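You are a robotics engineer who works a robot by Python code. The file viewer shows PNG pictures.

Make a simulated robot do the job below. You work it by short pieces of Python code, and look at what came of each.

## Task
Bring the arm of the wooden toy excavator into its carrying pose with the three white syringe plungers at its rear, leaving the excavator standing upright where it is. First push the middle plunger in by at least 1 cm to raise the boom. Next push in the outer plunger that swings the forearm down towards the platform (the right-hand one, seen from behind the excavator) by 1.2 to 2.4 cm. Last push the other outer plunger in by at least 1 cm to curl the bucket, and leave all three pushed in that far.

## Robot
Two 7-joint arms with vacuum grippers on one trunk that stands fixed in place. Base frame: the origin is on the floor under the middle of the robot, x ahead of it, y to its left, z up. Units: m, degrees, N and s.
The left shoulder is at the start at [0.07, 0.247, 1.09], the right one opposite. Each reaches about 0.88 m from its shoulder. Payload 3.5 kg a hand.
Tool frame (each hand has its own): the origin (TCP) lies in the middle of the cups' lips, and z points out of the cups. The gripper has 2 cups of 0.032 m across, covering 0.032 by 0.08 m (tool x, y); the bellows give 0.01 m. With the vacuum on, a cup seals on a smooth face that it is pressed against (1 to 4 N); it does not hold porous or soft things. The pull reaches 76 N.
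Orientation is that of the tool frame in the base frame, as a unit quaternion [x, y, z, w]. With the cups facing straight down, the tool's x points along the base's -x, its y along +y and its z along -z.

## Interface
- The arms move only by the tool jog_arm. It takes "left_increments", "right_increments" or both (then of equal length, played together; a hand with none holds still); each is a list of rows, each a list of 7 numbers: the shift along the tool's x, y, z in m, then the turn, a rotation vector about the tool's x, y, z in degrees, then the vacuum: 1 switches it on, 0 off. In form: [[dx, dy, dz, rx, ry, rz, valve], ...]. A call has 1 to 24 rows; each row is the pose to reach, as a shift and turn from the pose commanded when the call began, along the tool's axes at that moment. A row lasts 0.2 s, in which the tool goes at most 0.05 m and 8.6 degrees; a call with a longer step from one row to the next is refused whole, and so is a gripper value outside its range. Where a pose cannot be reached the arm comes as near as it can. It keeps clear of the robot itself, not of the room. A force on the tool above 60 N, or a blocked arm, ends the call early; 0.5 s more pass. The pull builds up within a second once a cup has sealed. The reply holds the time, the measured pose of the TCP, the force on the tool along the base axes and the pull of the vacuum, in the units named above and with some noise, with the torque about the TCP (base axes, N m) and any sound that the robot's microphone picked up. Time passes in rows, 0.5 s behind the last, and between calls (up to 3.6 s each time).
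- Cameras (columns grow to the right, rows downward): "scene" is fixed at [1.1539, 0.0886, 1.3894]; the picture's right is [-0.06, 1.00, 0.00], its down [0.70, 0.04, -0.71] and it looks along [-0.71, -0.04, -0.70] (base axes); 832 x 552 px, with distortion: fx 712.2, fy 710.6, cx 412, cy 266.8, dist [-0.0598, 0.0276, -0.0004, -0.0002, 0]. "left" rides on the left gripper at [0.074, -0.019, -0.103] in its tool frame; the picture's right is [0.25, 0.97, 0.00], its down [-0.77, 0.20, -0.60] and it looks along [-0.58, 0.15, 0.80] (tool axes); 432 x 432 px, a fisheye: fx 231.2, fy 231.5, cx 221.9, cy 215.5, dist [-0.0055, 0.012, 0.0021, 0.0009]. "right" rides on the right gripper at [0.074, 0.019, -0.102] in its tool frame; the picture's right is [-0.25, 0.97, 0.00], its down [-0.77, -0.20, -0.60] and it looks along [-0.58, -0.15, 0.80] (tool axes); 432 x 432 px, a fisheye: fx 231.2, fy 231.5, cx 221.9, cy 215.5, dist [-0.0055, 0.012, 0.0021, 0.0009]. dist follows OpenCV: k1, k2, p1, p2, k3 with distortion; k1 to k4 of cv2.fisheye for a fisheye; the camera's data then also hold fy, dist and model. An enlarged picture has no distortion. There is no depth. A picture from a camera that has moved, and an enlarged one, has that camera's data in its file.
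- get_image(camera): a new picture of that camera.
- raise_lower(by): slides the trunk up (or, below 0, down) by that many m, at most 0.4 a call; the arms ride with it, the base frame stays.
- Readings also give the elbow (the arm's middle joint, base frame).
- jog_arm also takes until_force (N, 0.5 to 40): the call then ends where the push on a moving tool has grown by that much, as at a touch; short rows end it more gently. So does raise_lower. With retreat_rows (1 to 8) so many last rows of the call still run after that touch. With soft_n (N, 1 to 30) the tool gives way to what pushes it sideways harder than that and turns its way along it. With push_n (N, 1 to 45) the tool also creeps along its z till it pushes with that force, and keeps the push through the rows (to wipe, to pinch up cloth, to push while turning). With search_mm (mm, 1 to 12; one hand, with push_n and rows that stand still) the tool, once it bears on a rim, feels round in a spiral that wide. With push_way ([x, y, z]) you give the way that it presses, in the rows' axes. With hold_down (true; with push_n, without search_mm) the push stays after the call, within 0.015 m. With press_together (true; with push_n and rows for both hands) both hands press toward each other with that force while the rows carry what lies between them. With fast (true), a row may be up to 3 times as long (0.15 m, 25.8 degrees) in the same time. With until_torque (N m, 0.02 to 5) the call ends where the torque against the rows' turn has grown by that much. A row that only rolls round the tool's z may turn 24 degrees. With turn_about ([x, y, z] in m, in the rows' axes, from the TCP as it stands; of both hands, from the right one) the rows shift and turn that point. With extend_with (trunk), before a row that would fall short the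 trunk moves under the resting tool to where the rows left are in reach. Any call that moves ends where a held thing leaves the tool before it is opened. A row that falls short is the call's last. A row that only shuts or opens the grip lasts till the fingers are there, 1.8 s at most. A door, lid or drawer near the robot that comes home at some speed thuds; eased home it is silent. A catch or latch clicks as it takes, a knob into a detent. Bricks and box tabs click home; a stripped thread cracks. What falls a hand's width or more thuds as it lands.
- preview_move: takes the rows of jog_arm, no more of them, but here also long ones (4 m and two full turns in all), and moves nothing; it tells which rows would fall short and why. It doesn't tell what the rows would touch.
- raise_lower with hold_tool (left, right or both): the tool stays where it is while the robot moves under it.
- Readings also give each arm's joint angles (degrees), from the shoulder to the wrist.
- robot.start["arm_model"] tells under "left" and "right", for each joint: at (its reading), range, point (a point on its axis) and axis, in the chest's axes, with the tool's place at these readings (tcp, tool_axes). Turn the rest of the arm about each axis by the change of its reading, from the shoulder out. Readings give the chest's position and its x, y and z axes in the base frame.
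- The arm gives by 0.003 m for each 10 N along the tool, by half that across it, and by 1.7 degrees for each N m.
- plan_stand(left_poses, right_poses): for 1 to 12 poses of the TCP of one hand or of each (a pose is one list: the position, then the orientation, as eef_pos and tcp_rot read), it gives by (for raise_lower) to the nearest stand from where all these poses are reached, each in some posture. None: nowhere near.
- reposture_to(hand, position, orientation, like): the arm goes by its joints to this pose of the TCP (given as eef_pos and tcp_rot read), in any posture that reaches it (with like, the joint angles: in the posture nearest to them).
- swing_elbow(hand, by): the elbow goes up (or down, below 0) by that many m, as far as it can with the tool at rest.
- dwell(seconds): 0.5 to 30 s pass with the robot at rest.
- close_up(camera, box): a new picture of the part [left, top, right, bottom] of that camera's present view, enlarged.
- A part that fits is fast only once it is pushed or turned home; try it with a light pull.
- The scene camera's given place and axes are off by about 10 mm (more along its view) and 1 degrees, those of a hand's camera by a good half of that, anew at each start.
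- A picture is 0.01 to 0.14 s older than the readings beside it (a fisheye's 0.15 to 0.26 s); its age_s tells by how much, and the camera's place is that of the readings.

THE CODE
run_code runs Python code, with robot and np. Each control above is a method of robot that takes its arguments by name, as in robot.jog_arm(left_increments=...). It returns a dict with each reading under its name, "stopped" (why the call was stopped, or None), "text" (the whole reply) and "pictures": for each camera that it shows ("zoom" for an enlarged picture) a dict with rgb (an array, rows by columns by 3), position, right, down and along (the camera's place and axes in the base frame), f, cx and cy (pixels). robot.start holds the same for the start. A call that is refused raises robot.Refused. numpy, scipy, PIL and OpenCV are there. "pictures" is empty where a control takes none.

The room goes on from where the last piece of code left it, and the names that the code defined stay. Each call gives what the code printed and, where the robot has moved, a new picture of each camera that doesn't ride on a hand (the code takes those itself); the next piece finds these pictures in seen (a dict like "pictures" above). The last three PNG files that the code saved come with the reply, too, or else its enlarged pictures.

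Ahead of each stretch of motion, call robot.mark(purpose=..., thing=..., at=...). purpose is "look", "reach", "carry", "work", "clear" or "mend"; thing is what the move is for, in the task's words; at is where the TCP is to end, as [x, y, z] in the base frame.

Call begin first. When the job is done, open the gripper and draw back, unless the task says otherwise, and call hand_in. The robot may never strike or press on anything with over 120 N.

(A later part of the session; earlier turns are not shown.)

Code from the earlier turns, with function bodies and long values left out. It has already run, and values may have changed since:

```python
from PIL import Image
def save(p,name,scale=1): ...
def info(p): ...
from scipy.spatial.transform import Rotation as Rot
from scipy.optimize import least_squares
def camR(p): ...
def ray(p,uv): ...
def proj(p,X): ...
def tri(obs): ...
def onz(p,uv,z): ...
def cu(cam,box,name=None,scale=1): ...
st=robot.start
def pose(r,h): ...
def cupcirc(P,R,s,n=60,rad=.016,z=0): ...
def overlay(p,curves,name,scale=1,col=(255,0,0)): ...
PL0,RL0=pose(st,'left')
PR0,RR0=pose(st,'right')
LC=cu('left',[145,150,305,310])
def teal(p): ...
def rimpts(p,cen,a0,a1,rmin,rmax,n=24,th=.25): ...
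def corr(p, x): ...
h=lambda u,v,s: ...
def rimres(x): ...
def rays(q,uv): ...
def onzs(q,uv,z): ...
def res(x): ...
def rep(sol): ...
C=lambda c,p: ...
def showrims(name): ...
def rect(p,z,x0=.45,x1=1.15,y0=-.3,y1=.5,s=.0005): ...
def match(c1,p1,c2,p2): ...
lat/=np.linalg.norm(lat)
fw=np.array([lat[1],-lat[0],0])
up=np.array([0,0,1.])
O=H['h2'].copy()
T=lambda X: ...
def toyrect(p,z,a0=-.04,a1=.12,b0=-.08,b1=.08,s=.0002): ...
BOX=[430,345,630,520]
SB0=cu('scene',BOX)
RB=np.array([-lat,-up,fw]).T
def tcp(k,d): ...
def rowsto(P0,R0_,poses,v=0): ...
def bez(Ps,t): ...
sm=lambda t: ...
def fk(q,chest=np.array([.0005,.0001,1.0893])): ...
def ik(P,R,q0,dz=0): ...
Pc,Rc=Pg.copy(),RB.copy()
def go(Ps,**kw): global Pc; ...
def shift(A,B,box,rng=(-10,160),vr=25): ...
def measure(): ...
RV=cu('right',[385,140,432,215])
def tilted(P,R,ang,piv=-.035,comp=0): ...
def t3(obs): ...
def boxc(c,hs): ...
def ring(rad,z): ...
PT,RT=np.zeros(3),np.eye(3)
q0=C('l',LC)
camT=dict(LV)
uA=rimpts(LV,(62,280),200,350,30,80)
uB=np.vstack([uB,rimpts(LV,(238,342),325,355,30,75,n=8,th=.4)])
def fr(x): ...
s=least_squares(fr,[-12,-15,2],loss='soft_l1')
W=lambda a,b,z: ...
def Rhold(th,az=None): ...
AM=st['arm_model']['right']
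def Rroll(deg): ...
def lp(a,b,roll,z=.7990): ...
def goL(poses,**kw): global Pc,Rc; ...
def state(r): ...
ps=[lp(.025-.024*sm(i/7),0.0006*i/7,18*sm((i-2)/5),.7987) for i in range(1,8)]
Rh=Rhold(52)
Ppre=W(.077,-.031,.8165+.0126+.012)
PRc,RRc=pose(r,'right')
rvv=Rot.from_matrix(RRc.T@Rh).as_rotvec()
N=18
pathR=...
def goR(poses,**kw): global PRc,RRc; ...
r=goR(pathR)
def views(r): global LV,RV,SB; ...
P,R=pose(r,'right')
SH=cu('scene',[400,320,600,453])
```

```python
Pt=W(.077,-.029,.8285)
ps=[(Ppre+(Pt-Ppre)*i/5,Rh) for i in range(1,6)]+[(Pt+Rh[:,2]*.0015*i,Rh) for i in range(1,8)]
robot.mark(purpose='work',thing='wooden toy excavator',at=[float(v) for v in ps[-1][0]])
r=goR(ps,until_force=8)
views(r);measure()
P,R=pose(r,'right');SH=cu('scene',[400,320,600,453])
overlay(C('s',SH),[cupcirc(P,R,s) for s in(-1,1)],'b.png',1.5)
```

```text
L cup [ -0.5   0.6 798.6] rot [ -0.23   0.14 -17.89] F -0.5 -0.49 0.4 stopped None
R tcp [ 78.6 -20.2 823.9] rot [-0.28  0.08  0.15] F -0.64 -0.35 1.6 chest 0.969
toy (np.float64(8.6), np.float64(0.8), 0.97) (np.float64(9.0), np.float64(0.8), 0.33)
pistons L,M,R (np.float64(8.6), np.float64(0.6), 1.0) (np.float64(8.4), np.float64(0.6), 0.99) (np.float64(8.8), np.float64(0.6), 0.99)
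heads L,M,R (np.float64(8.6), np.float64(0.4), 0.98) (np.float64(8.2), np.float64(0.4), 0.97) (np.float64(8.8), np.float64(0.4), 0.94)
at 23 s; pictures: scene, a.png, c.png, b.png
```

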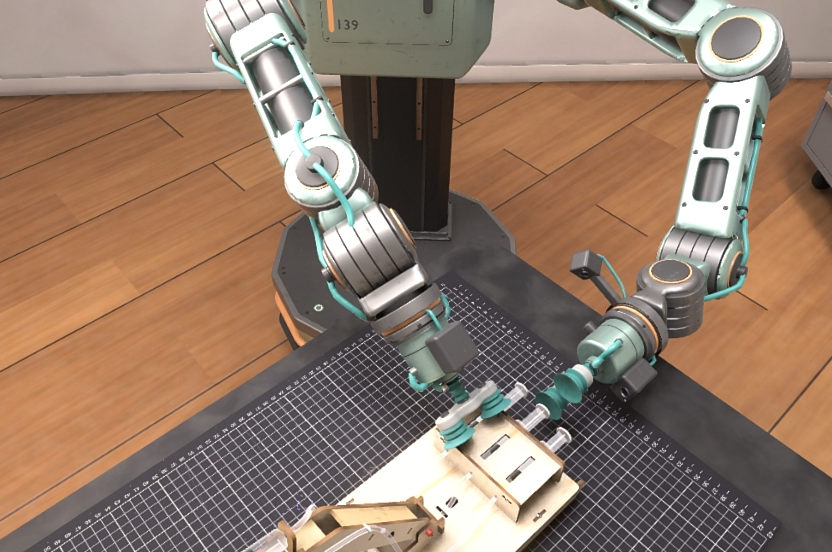

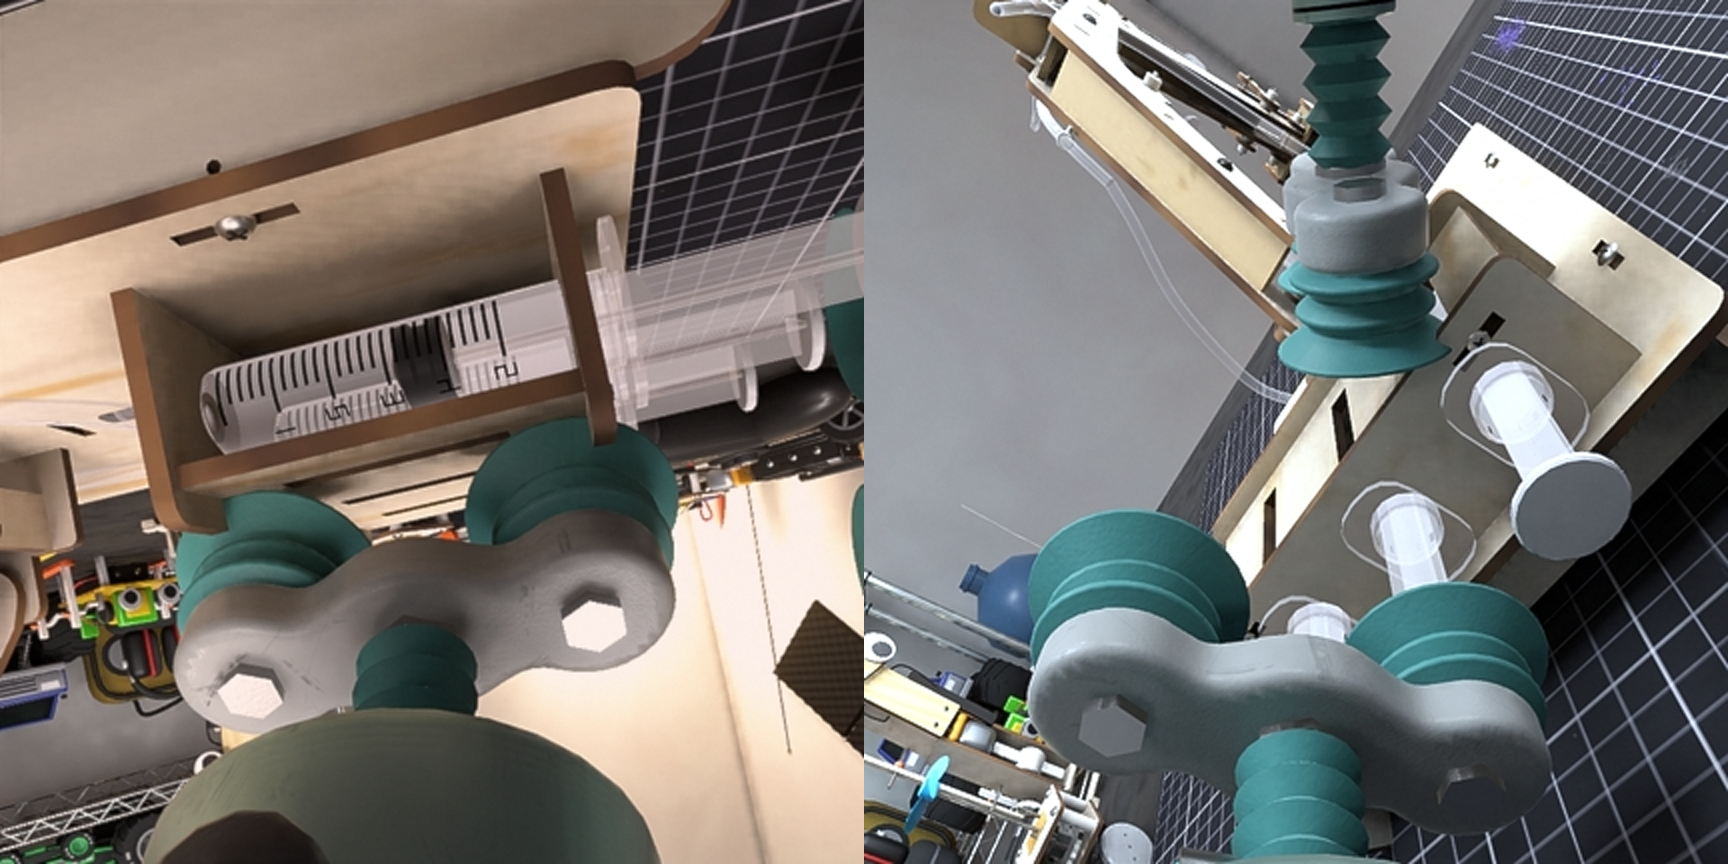

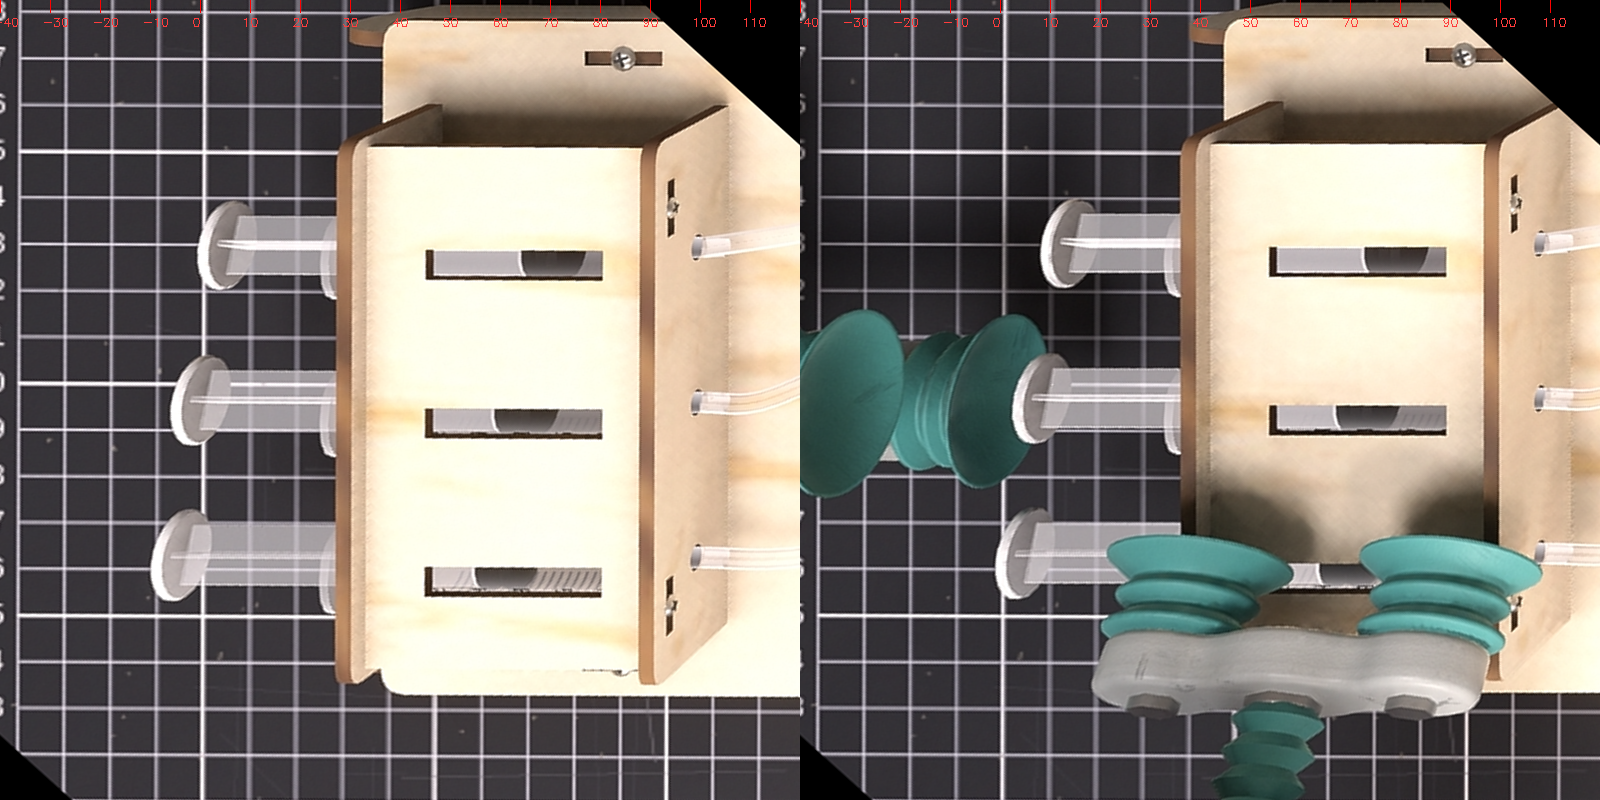

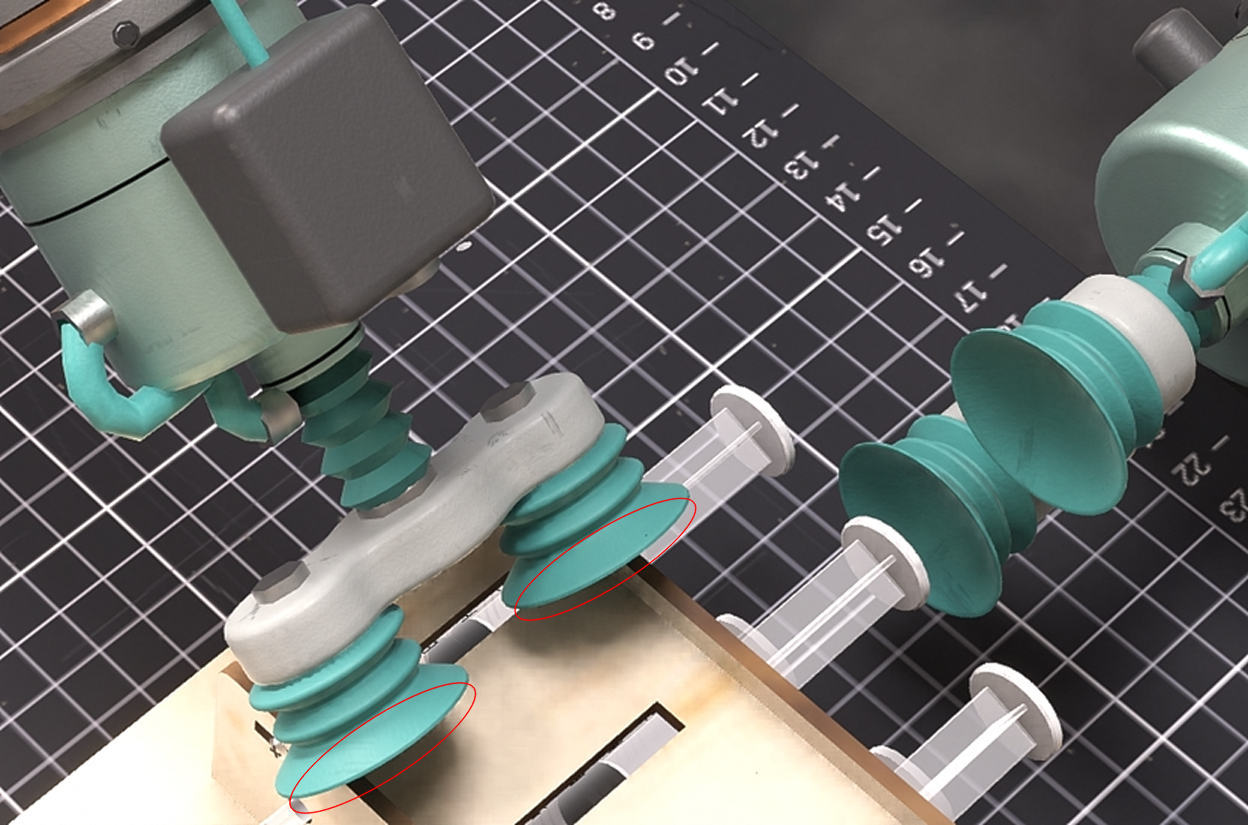

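```python
ps=[(PRc+Rh[:,2]*.0015*i,Rh) for i in range(1,7)]
robot.mark(purpose='work',thing='wooden toy excavator',at=[float(v) for v in ps[-1][0]])
r=goR(ps,until_force=10)
r=goR([(PRc,Rh)]*4,push_n=14,push_way=[float(v) for v in Rh.T@(-up)],hold_down=True);print(r['text'])
views(r);measure()
P,R=pose(r,'right');SH=cu('scene',[400,320,600,453])
overlay(C('s',SH),[cupcirc(P,R,s) for s in(-1,1)],'b.png',1.5)
```

```text
L cup [  0.1   0.2 799.3] rot [ -0.23   0.14 -17.89] F 0.21 -0.07 -0.9 stopped None
R tcp [ 79.1 -14.2 820.8] rot [-0.03 -0.07 -0.02] F -0.5 -1.2 5.6 chest 0.9702
L cup [ -1.   -0.2 800.1] rot [ -0.23   0.14 -17.89] F 0.28 -0.85 0.5 stopped None
R tcp [ 78.  -16.  817.3] rot [ 0.2  -0.09 -0.14] F -1.14 -1.83 11.7 chest 0.9704
clock: 25.8
left_eef_pos: [0.7631, 0.211, 0.8229]
left_tcp_rot: [0.37, -0.604, 0.686, -0.166]
left_ft_force: [-0.4, -0.8, 0.5]
left_mean force: [0.04, 0.15, -0.19]
left_ft_torque: [0.01, 0.0, 0.01]
left_pull: 0.0
left_joint angles: [93.7, 38.3, 45.9, 70.5, -41.3, -7.9, 33.7]
left_elbow: [0.365, 0.4505, 0.9689]
right_eef_pos: [0.8029, 0.139, 0.8173]
right_tcp_rot: [-0.346, 0.829, 0.167, 0.406]
right_ft_force: [-2.1, -0.5, 11.7]
right_mean force: [-1.3, -0.36, 9.27]
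right_still pressing with: 14
right_ft_torque: [-0.15, 0.17, -0.06]
right_pull: 0.0
right_joint angles: [97.1, -19.4, 25.5, 22.3, -2.5, -28.4, -30.8]
right_elbow: [0.4044, -0.1146, 0.9842]
right joints allow a turn about the tool's z of: [230.0, -170.0]
trunk travel left (down, up): [-0.466, 0.374]
chest position: [-0.0007, -0.0005, 0.9704]
chest axes: [[1.0, -0.0001, 0.0018], [0.0001, 1.0, 0.0001], [-0.0018, -0.0001, 1.0]]
toy (np.float64(8.6), np.float64(0.8), 0.96) (np.float64(9.0), np.float64(0.8), 0.33)
pistons L,M,R (np.float64(8.6), np.float64(0.6), 0.99) (np.float64(8.4), np.float64(0.6), 1.0) (np.float64(8.8), np.float64(0.6), 0.98)
heads L,M,R (np.float64(8.6), np.float64(0.4), 0.98) (np.float64(8.4), np.float64(0.4), 0.96) (np.float64(8.8), np.float64(0.4), 0.93)
at 26 s; pictures: scene, a.png, c.png, b.png
```

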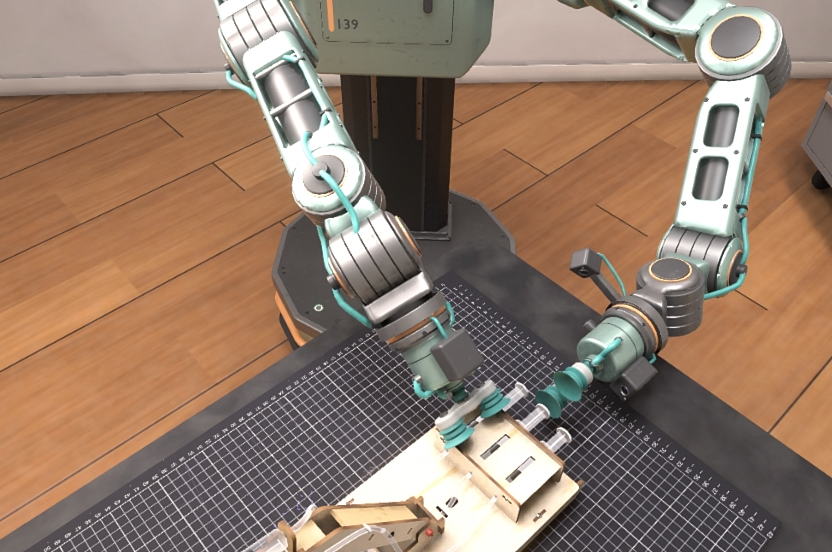

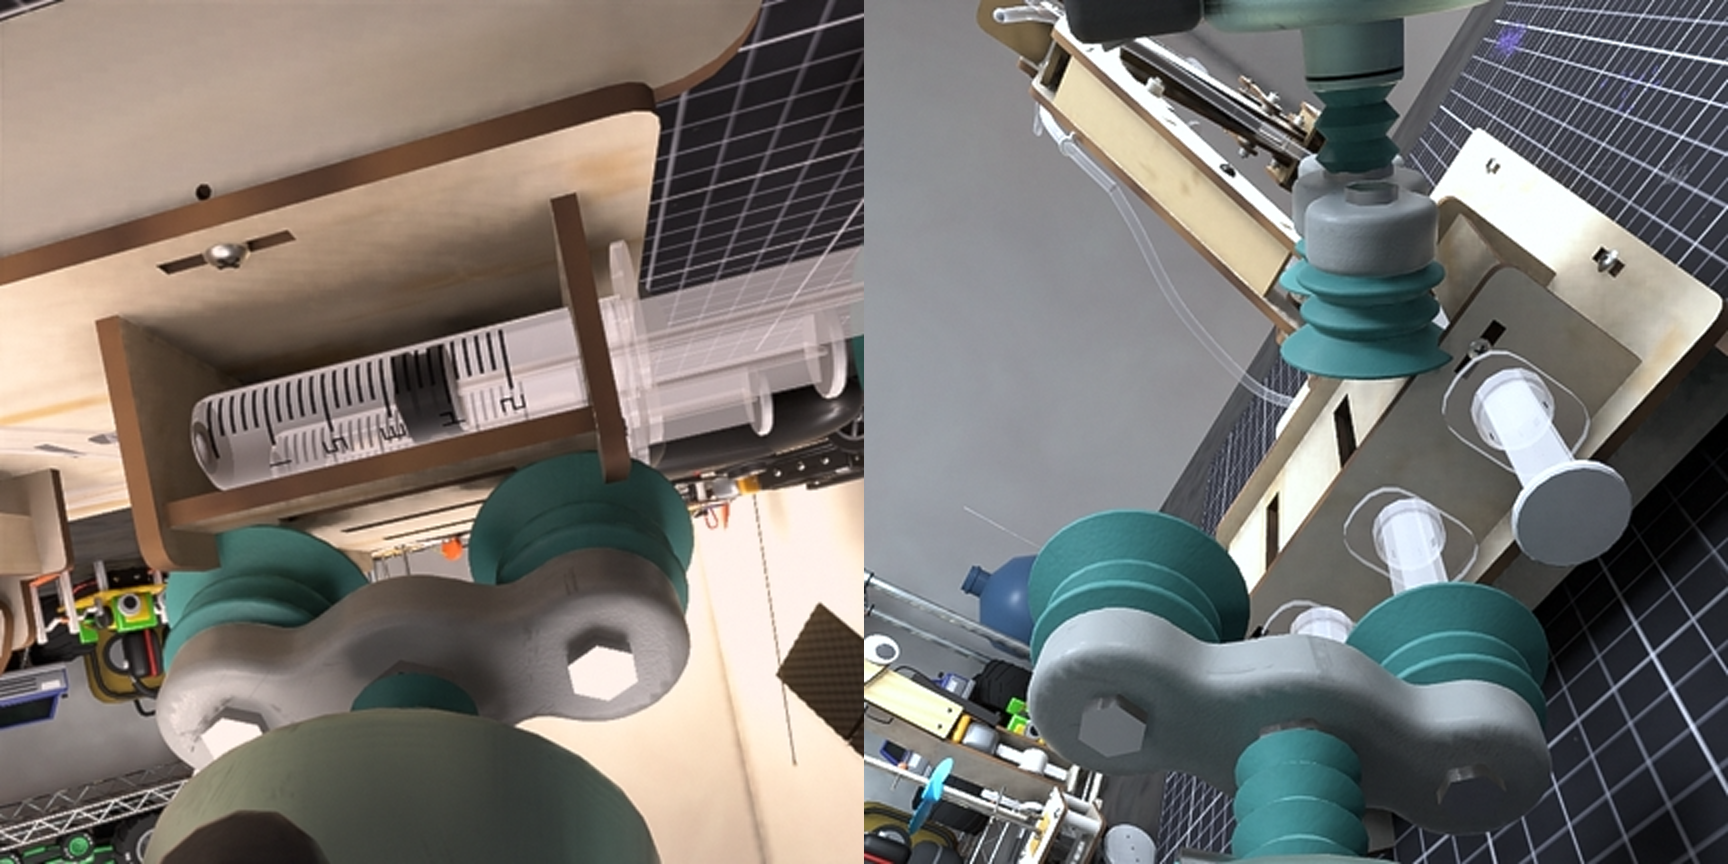

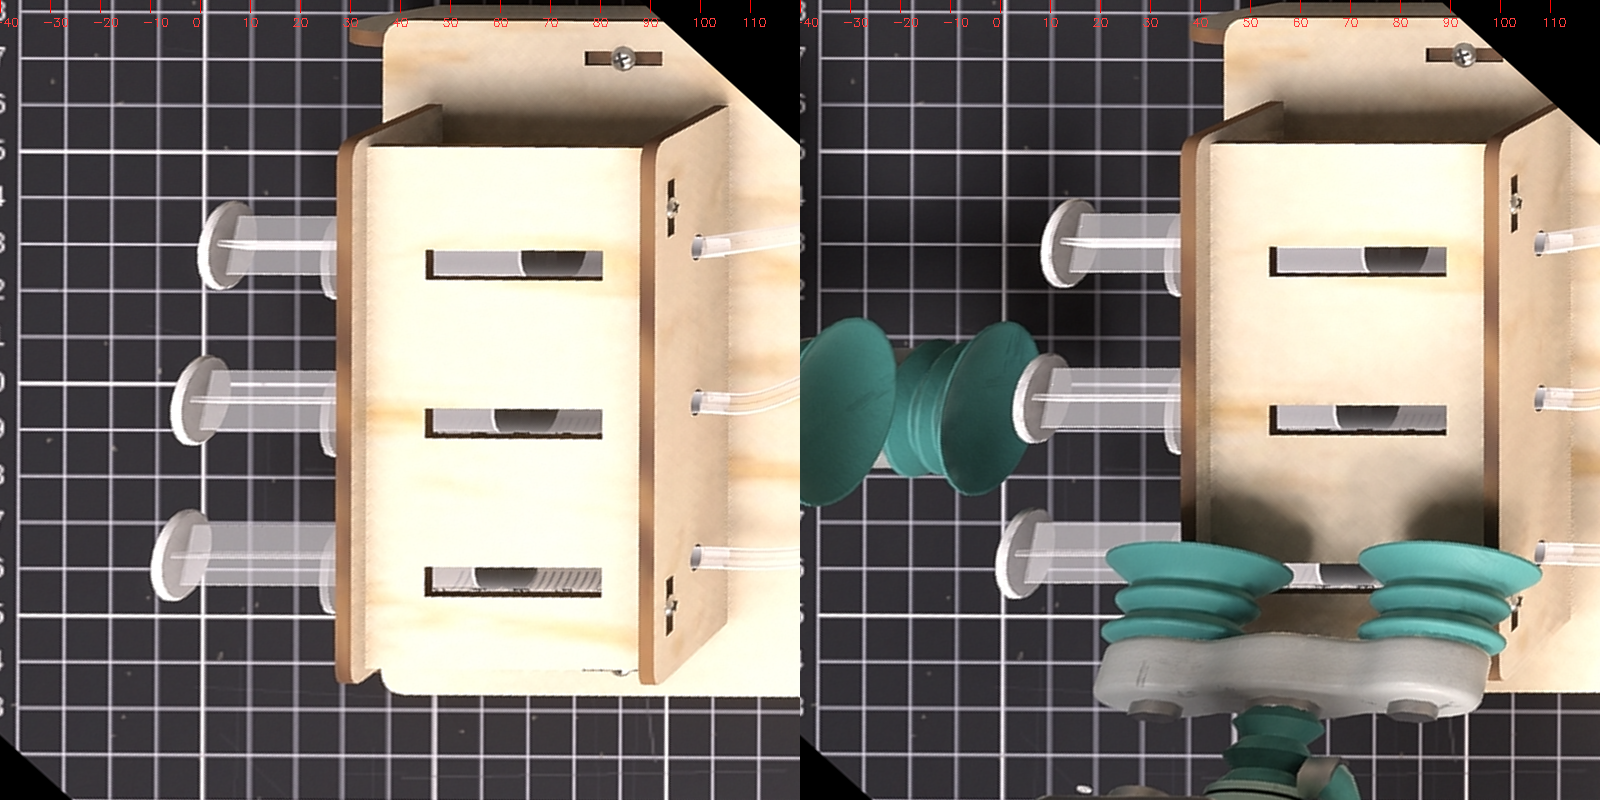

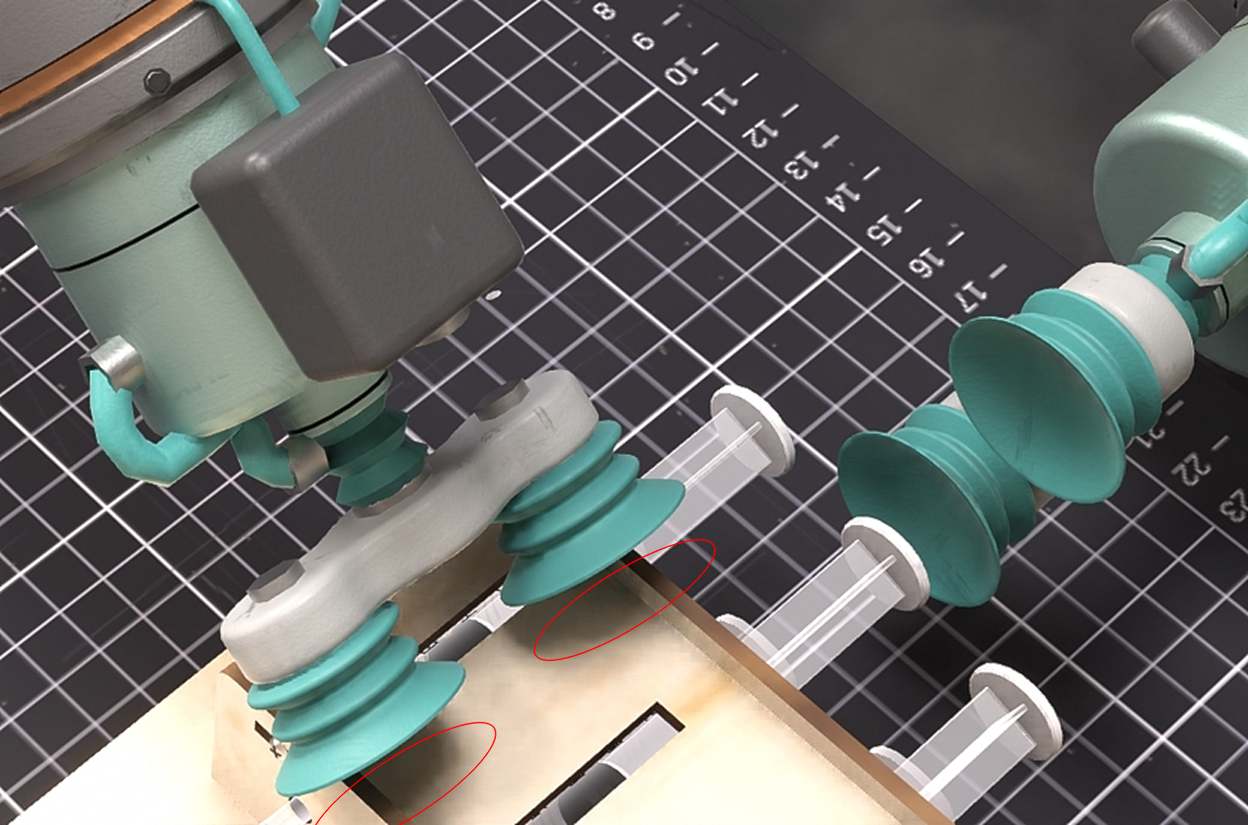

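```python
ds=[4,8,12,15,17.5,19.5,21.5,23,24.5,26,27.5,29,30.5,32,33.5,35,36.5,38]
ps=[lp(d/1e3,.0014,18,.7987) for d in ds]
pv=robot.preview_move(left_increments=rowsto(Pc,Rc,ps+[lp(.048,.0014,18,.7987)]))['text'];print(pv)
if pv.startswith('every'):
    robot.mark(purpose='work',thing='middle plunger',at=[float(v) for v in ps[-1][0]])
    r=goL(ps,until_force=10)
    views(r);measure()
```

```text
every row is in reach
L cup [ 34.1   0.6 799.8] rot [ -0.38   0.14 -17.83] F -7.49 1.59 -0.3 stopped None
R tcp [ 78.2 -16.  817.2] rot [ 0.2  -0.09 -0.14] F 0.91 -1.91 14.4 chest 0.9706
toy (np.float64(8.8), np.float64(1.0), 0.98) (np.float64(9.2), np.float64(1.0), 0.33)
pistons L,M,R (np.float64(8.8), np.float64(0.6), 1.0) (np.float64(8.6), np.float64(0.6), 0.99) (np.float64(9.0), np.float64(0.6), 0.97)
heads L,M,R (np.float64(8.8), np.float64(0.6), 0.97) (np.float64(12.4), np.float64(0.4), 0.6) (np.float64(9.0), np.float64(0.6), 0.87)
at 30 s; pictures: scene, a.png, c.png
```

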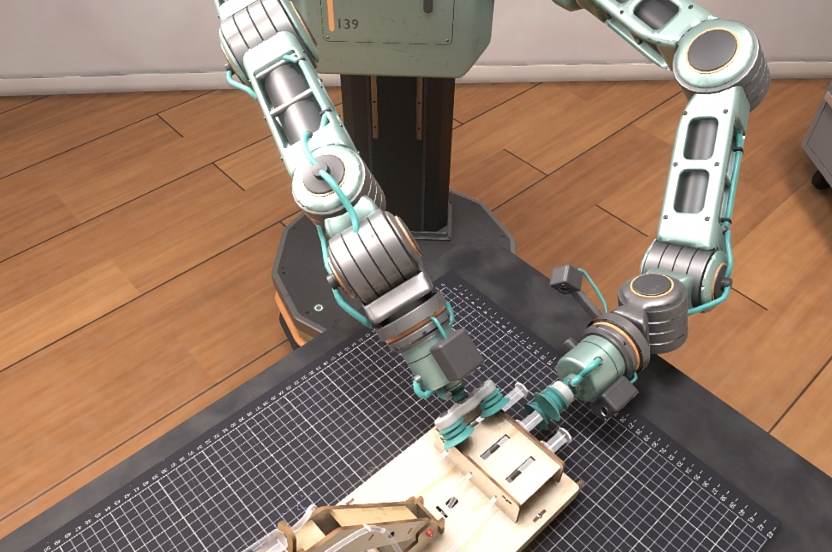

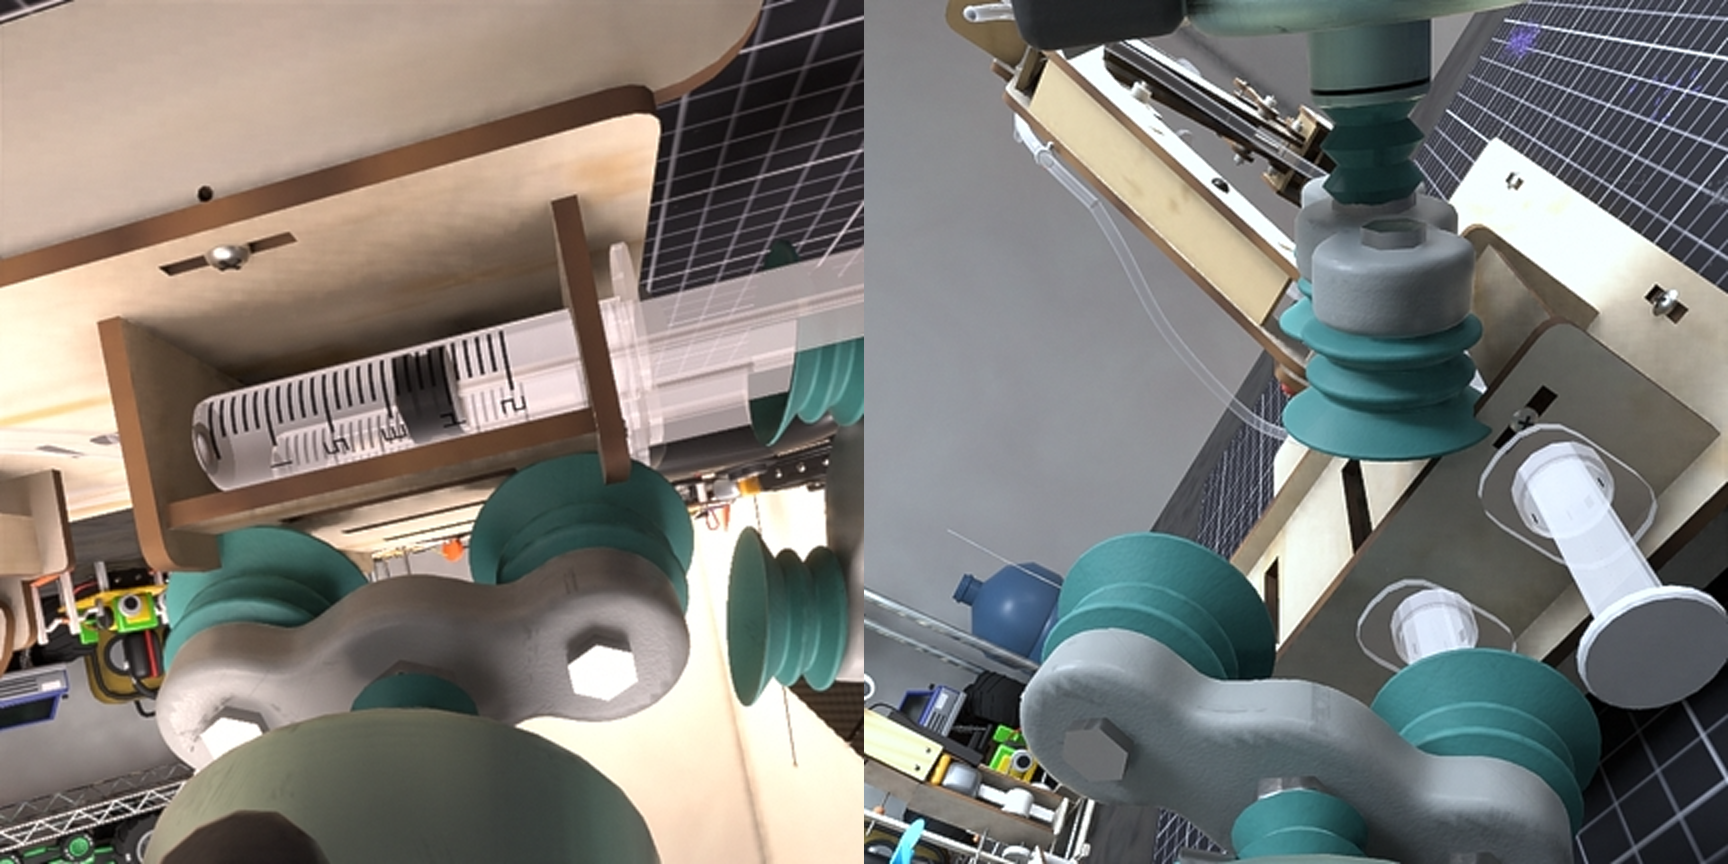

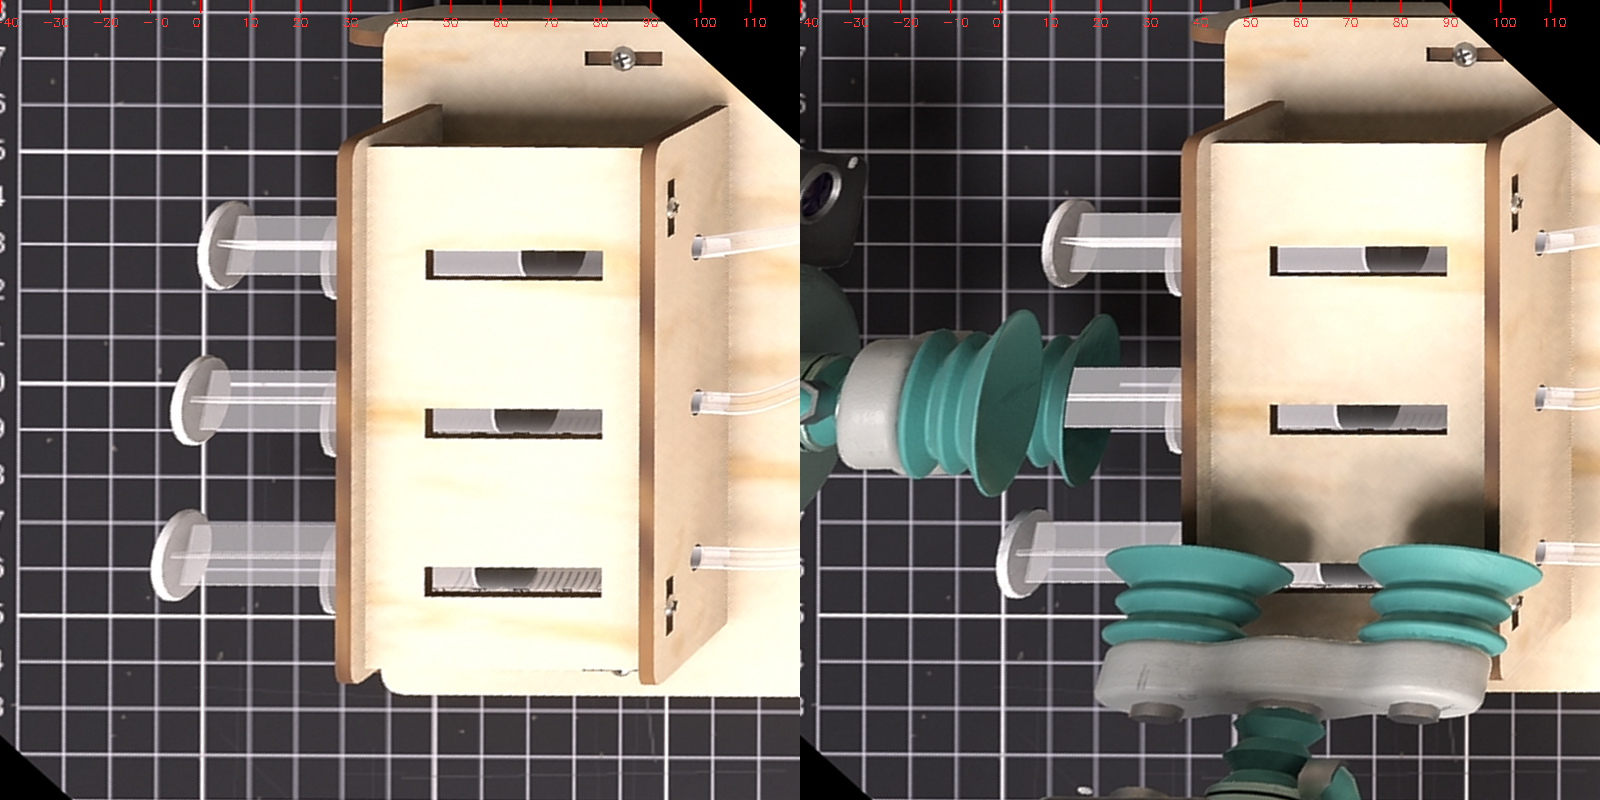

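```python
ds=np.arange(38.6,46.1,.6)
ps=[lp(d/1e3,.0014,18,.7987) for d in ds]
robot.mark(purpose='work',thing='middle plunger',at=[float(v) for v in ps[-1][0]])
r=goL(ps,until_force=7);print(r['text'])
views(r);measure()
```

```text
L cup [ 38.2   1.7 799.1] rot [ -0.59   0.14 -17.91] F -12.31 -0.79 0.1 stopped None
R tcp [ 79.  -16.  816.6] rot [ 0.2  -0.09 -0.14] F 3.67 -2.0 13.9 chest 0.9706
clock: 32.8
left_eef_pos: [0.7924, 0.1846, 0.8219]
left_tcp_rot: [0.371, -0.606, 0.684, -0.165]
left_ft_force: [-9.3, 8.1, 0.1]
left_ft_torque: [0.17, 0.14, -0.08]
left_pull: 0.1
left_joint angles: [91.1, 32.3, 48.4, 61.8, -39.5, -9.1, 37.1]
left_elbow: [0.3858, 0.4185, 0.9534]
right_eef_pos: [0.8036, 0.1383, 0.8166]
right_tcp_rot: [-0.346, 0.829, 0.167, 0.406]
right_ft_force: [1.2, -4.0, 13.9]
right_still pressing with: 14
right_ft_torque: [-0.15, 0.26, 0.08]
right_pull: 0.1
right_joint angles: [97.0, -19.2, 25.5, 22.2, -2.7, -28.4, -30.9]
right_elbow: [0.4037, -0.1165, 0.9847]
left joints allow a turn about the tool's z of: [330.0, -200.0]
trunk travel left (down, up): [-0.466, 0.374]
chest position: [-0.0018, -0.0007, 0.9706]
chest axes: [[1.0, 0.0, 0.0027], [0.0, 1.0, -0.0002], [-0.0027, 0.0002, 1.0]]
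toy (np.float64(10.4), np.float64(1.4), 0.96) (np.float64(10.6), np.float64(1.4), 0.34)
pistons L,M,R (np.float64(10.4), np.float64(0.6), 0.96) (np.float64(12.4), np.float64(0.6), 0.94) (np.float64(10.6), np.float64(0.6), 0.85)
heads L,M,R (np.float64(10.2), np.float64(1.0), 0.96) (np.float64(17.4), np.float64(1.0), 0.6) (np.float64(10.2), np.float64(1.0), 0.87)
at 33 s; pictures: scene, a.png, c.png
```

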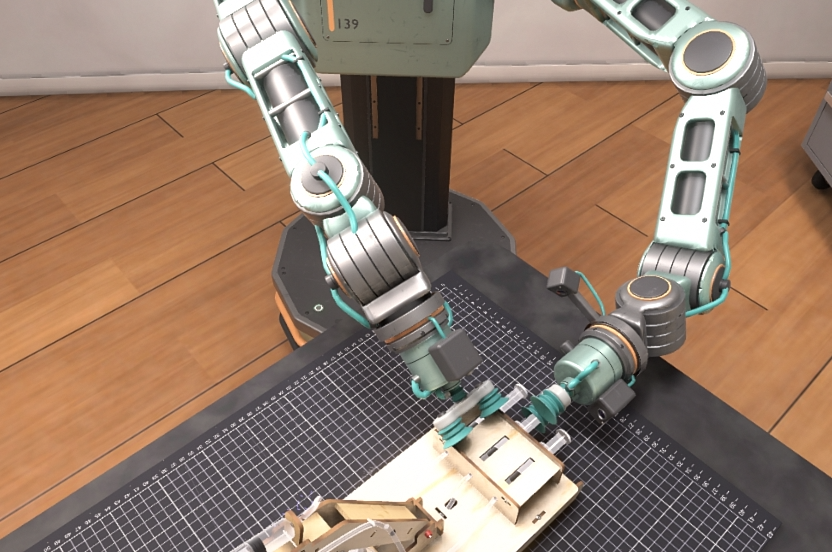

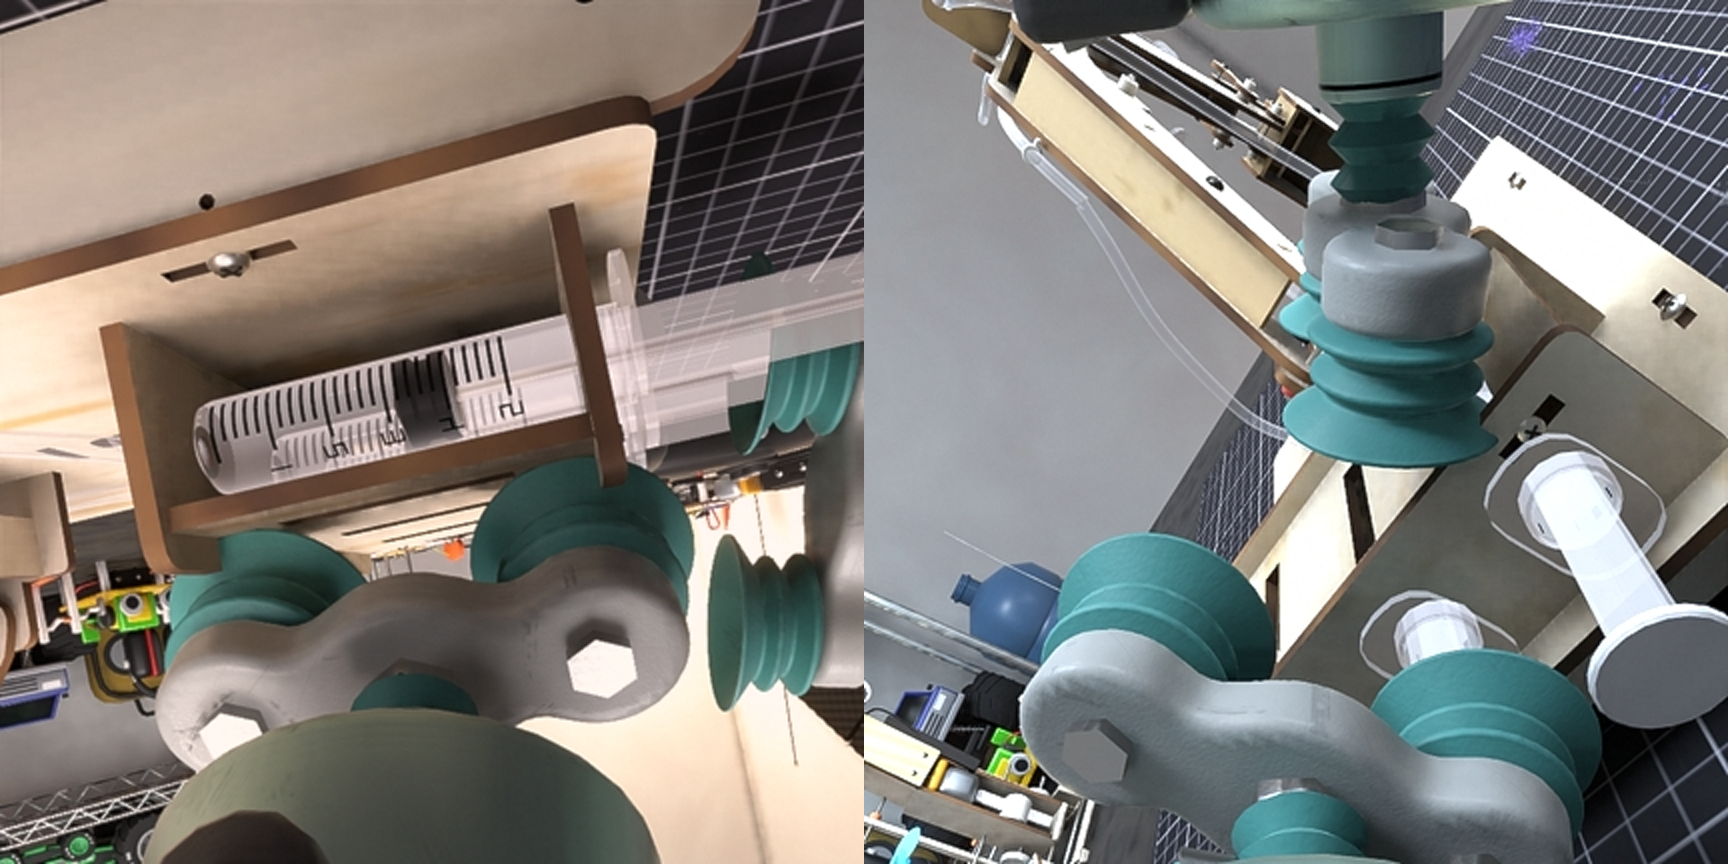

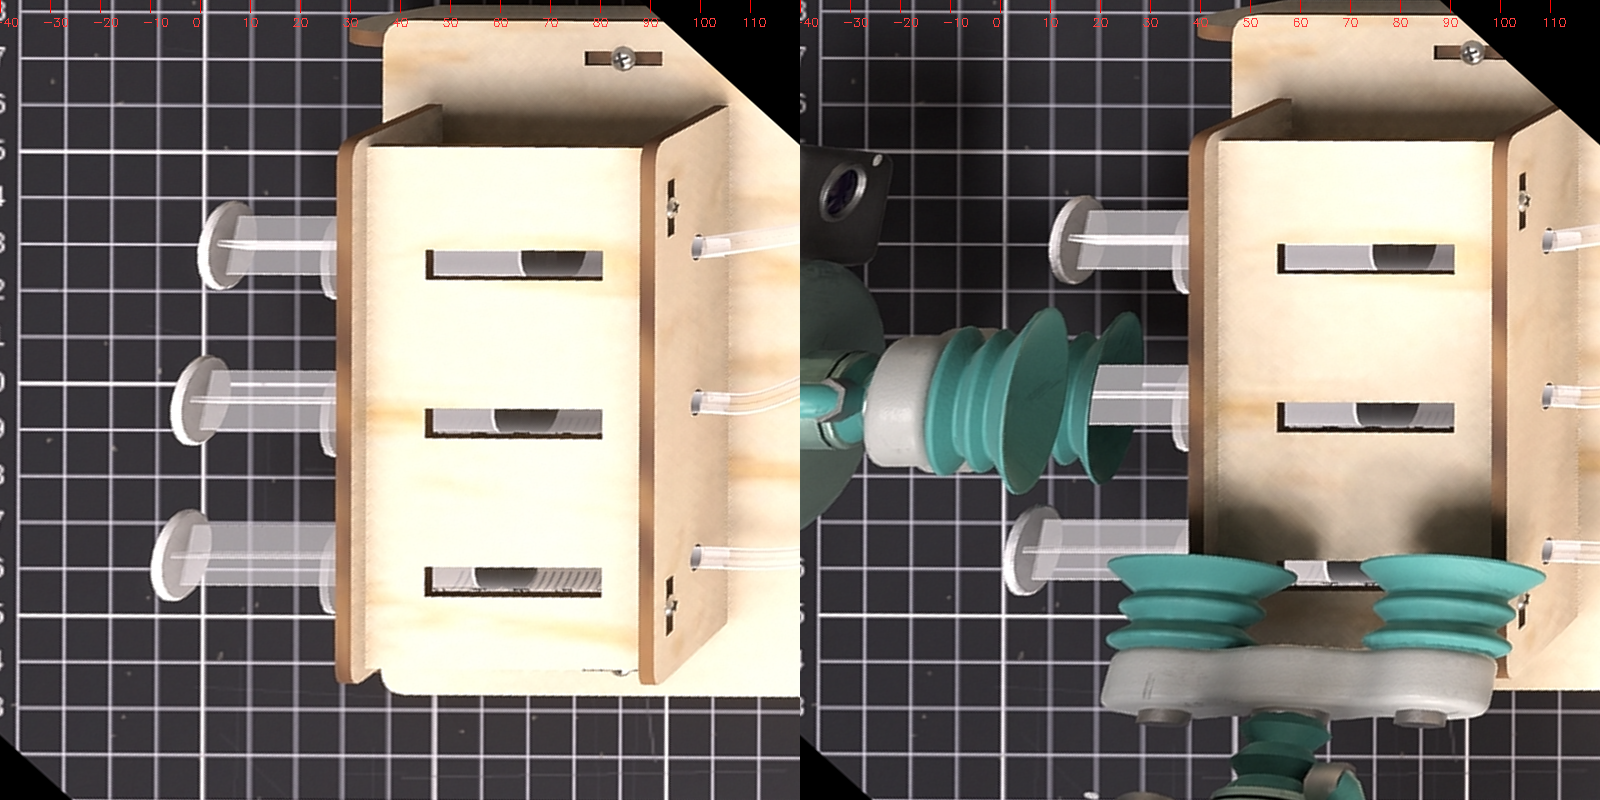

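```python
d0=ds[-1];ds=d0+.7*np.arange(1,19)
ps=[lp(d/1e3,.0014,18,.7987) for d in ds]
pv=robot.preview_move(left_increments=rowsto(Pc,Rc,ps))['text'];print(pv)
if pv.startswith('every'):
    robot.mark(purpose='work',thing='middle plunger',at=[float(v) for v in ps[-1][0]])
    r=goL(ps,until_force=5)
    views(r);measure()
```

```text
every row is in reach
L cup [ 51.5   2.7 799.3] rot [ -0.53   0.14 -17.76] F -11.17 0.9 1.3 stopped None
R tcp [ 79.4 -16.2 816.4] rot [ 0.2  -0.09 -0.14] F 2.74 -4.04 13.7 chest 0.9705
toy (np.float64(11.4), np.float64(1.6), 0.95) (np.float64(11.4), np.float64(1.6), 0.38)
pistons L,M,R (np.float64(11.4), np.float64(0.6), 0.94) (np.float64(26.2), np.float64(0.6), 0.82) (np.float64(11.6), np.float64(0.6), 0.66)
heads L,M,R (np.float64(11.2), np.float64(1.4), 0.96) (np.float64(30.8), np.float64(1.4), 0.59) (np.float64(11.2), np.float64(1.4), 0.88)
at 37 s; pictures: scene, a.png, c.png
```

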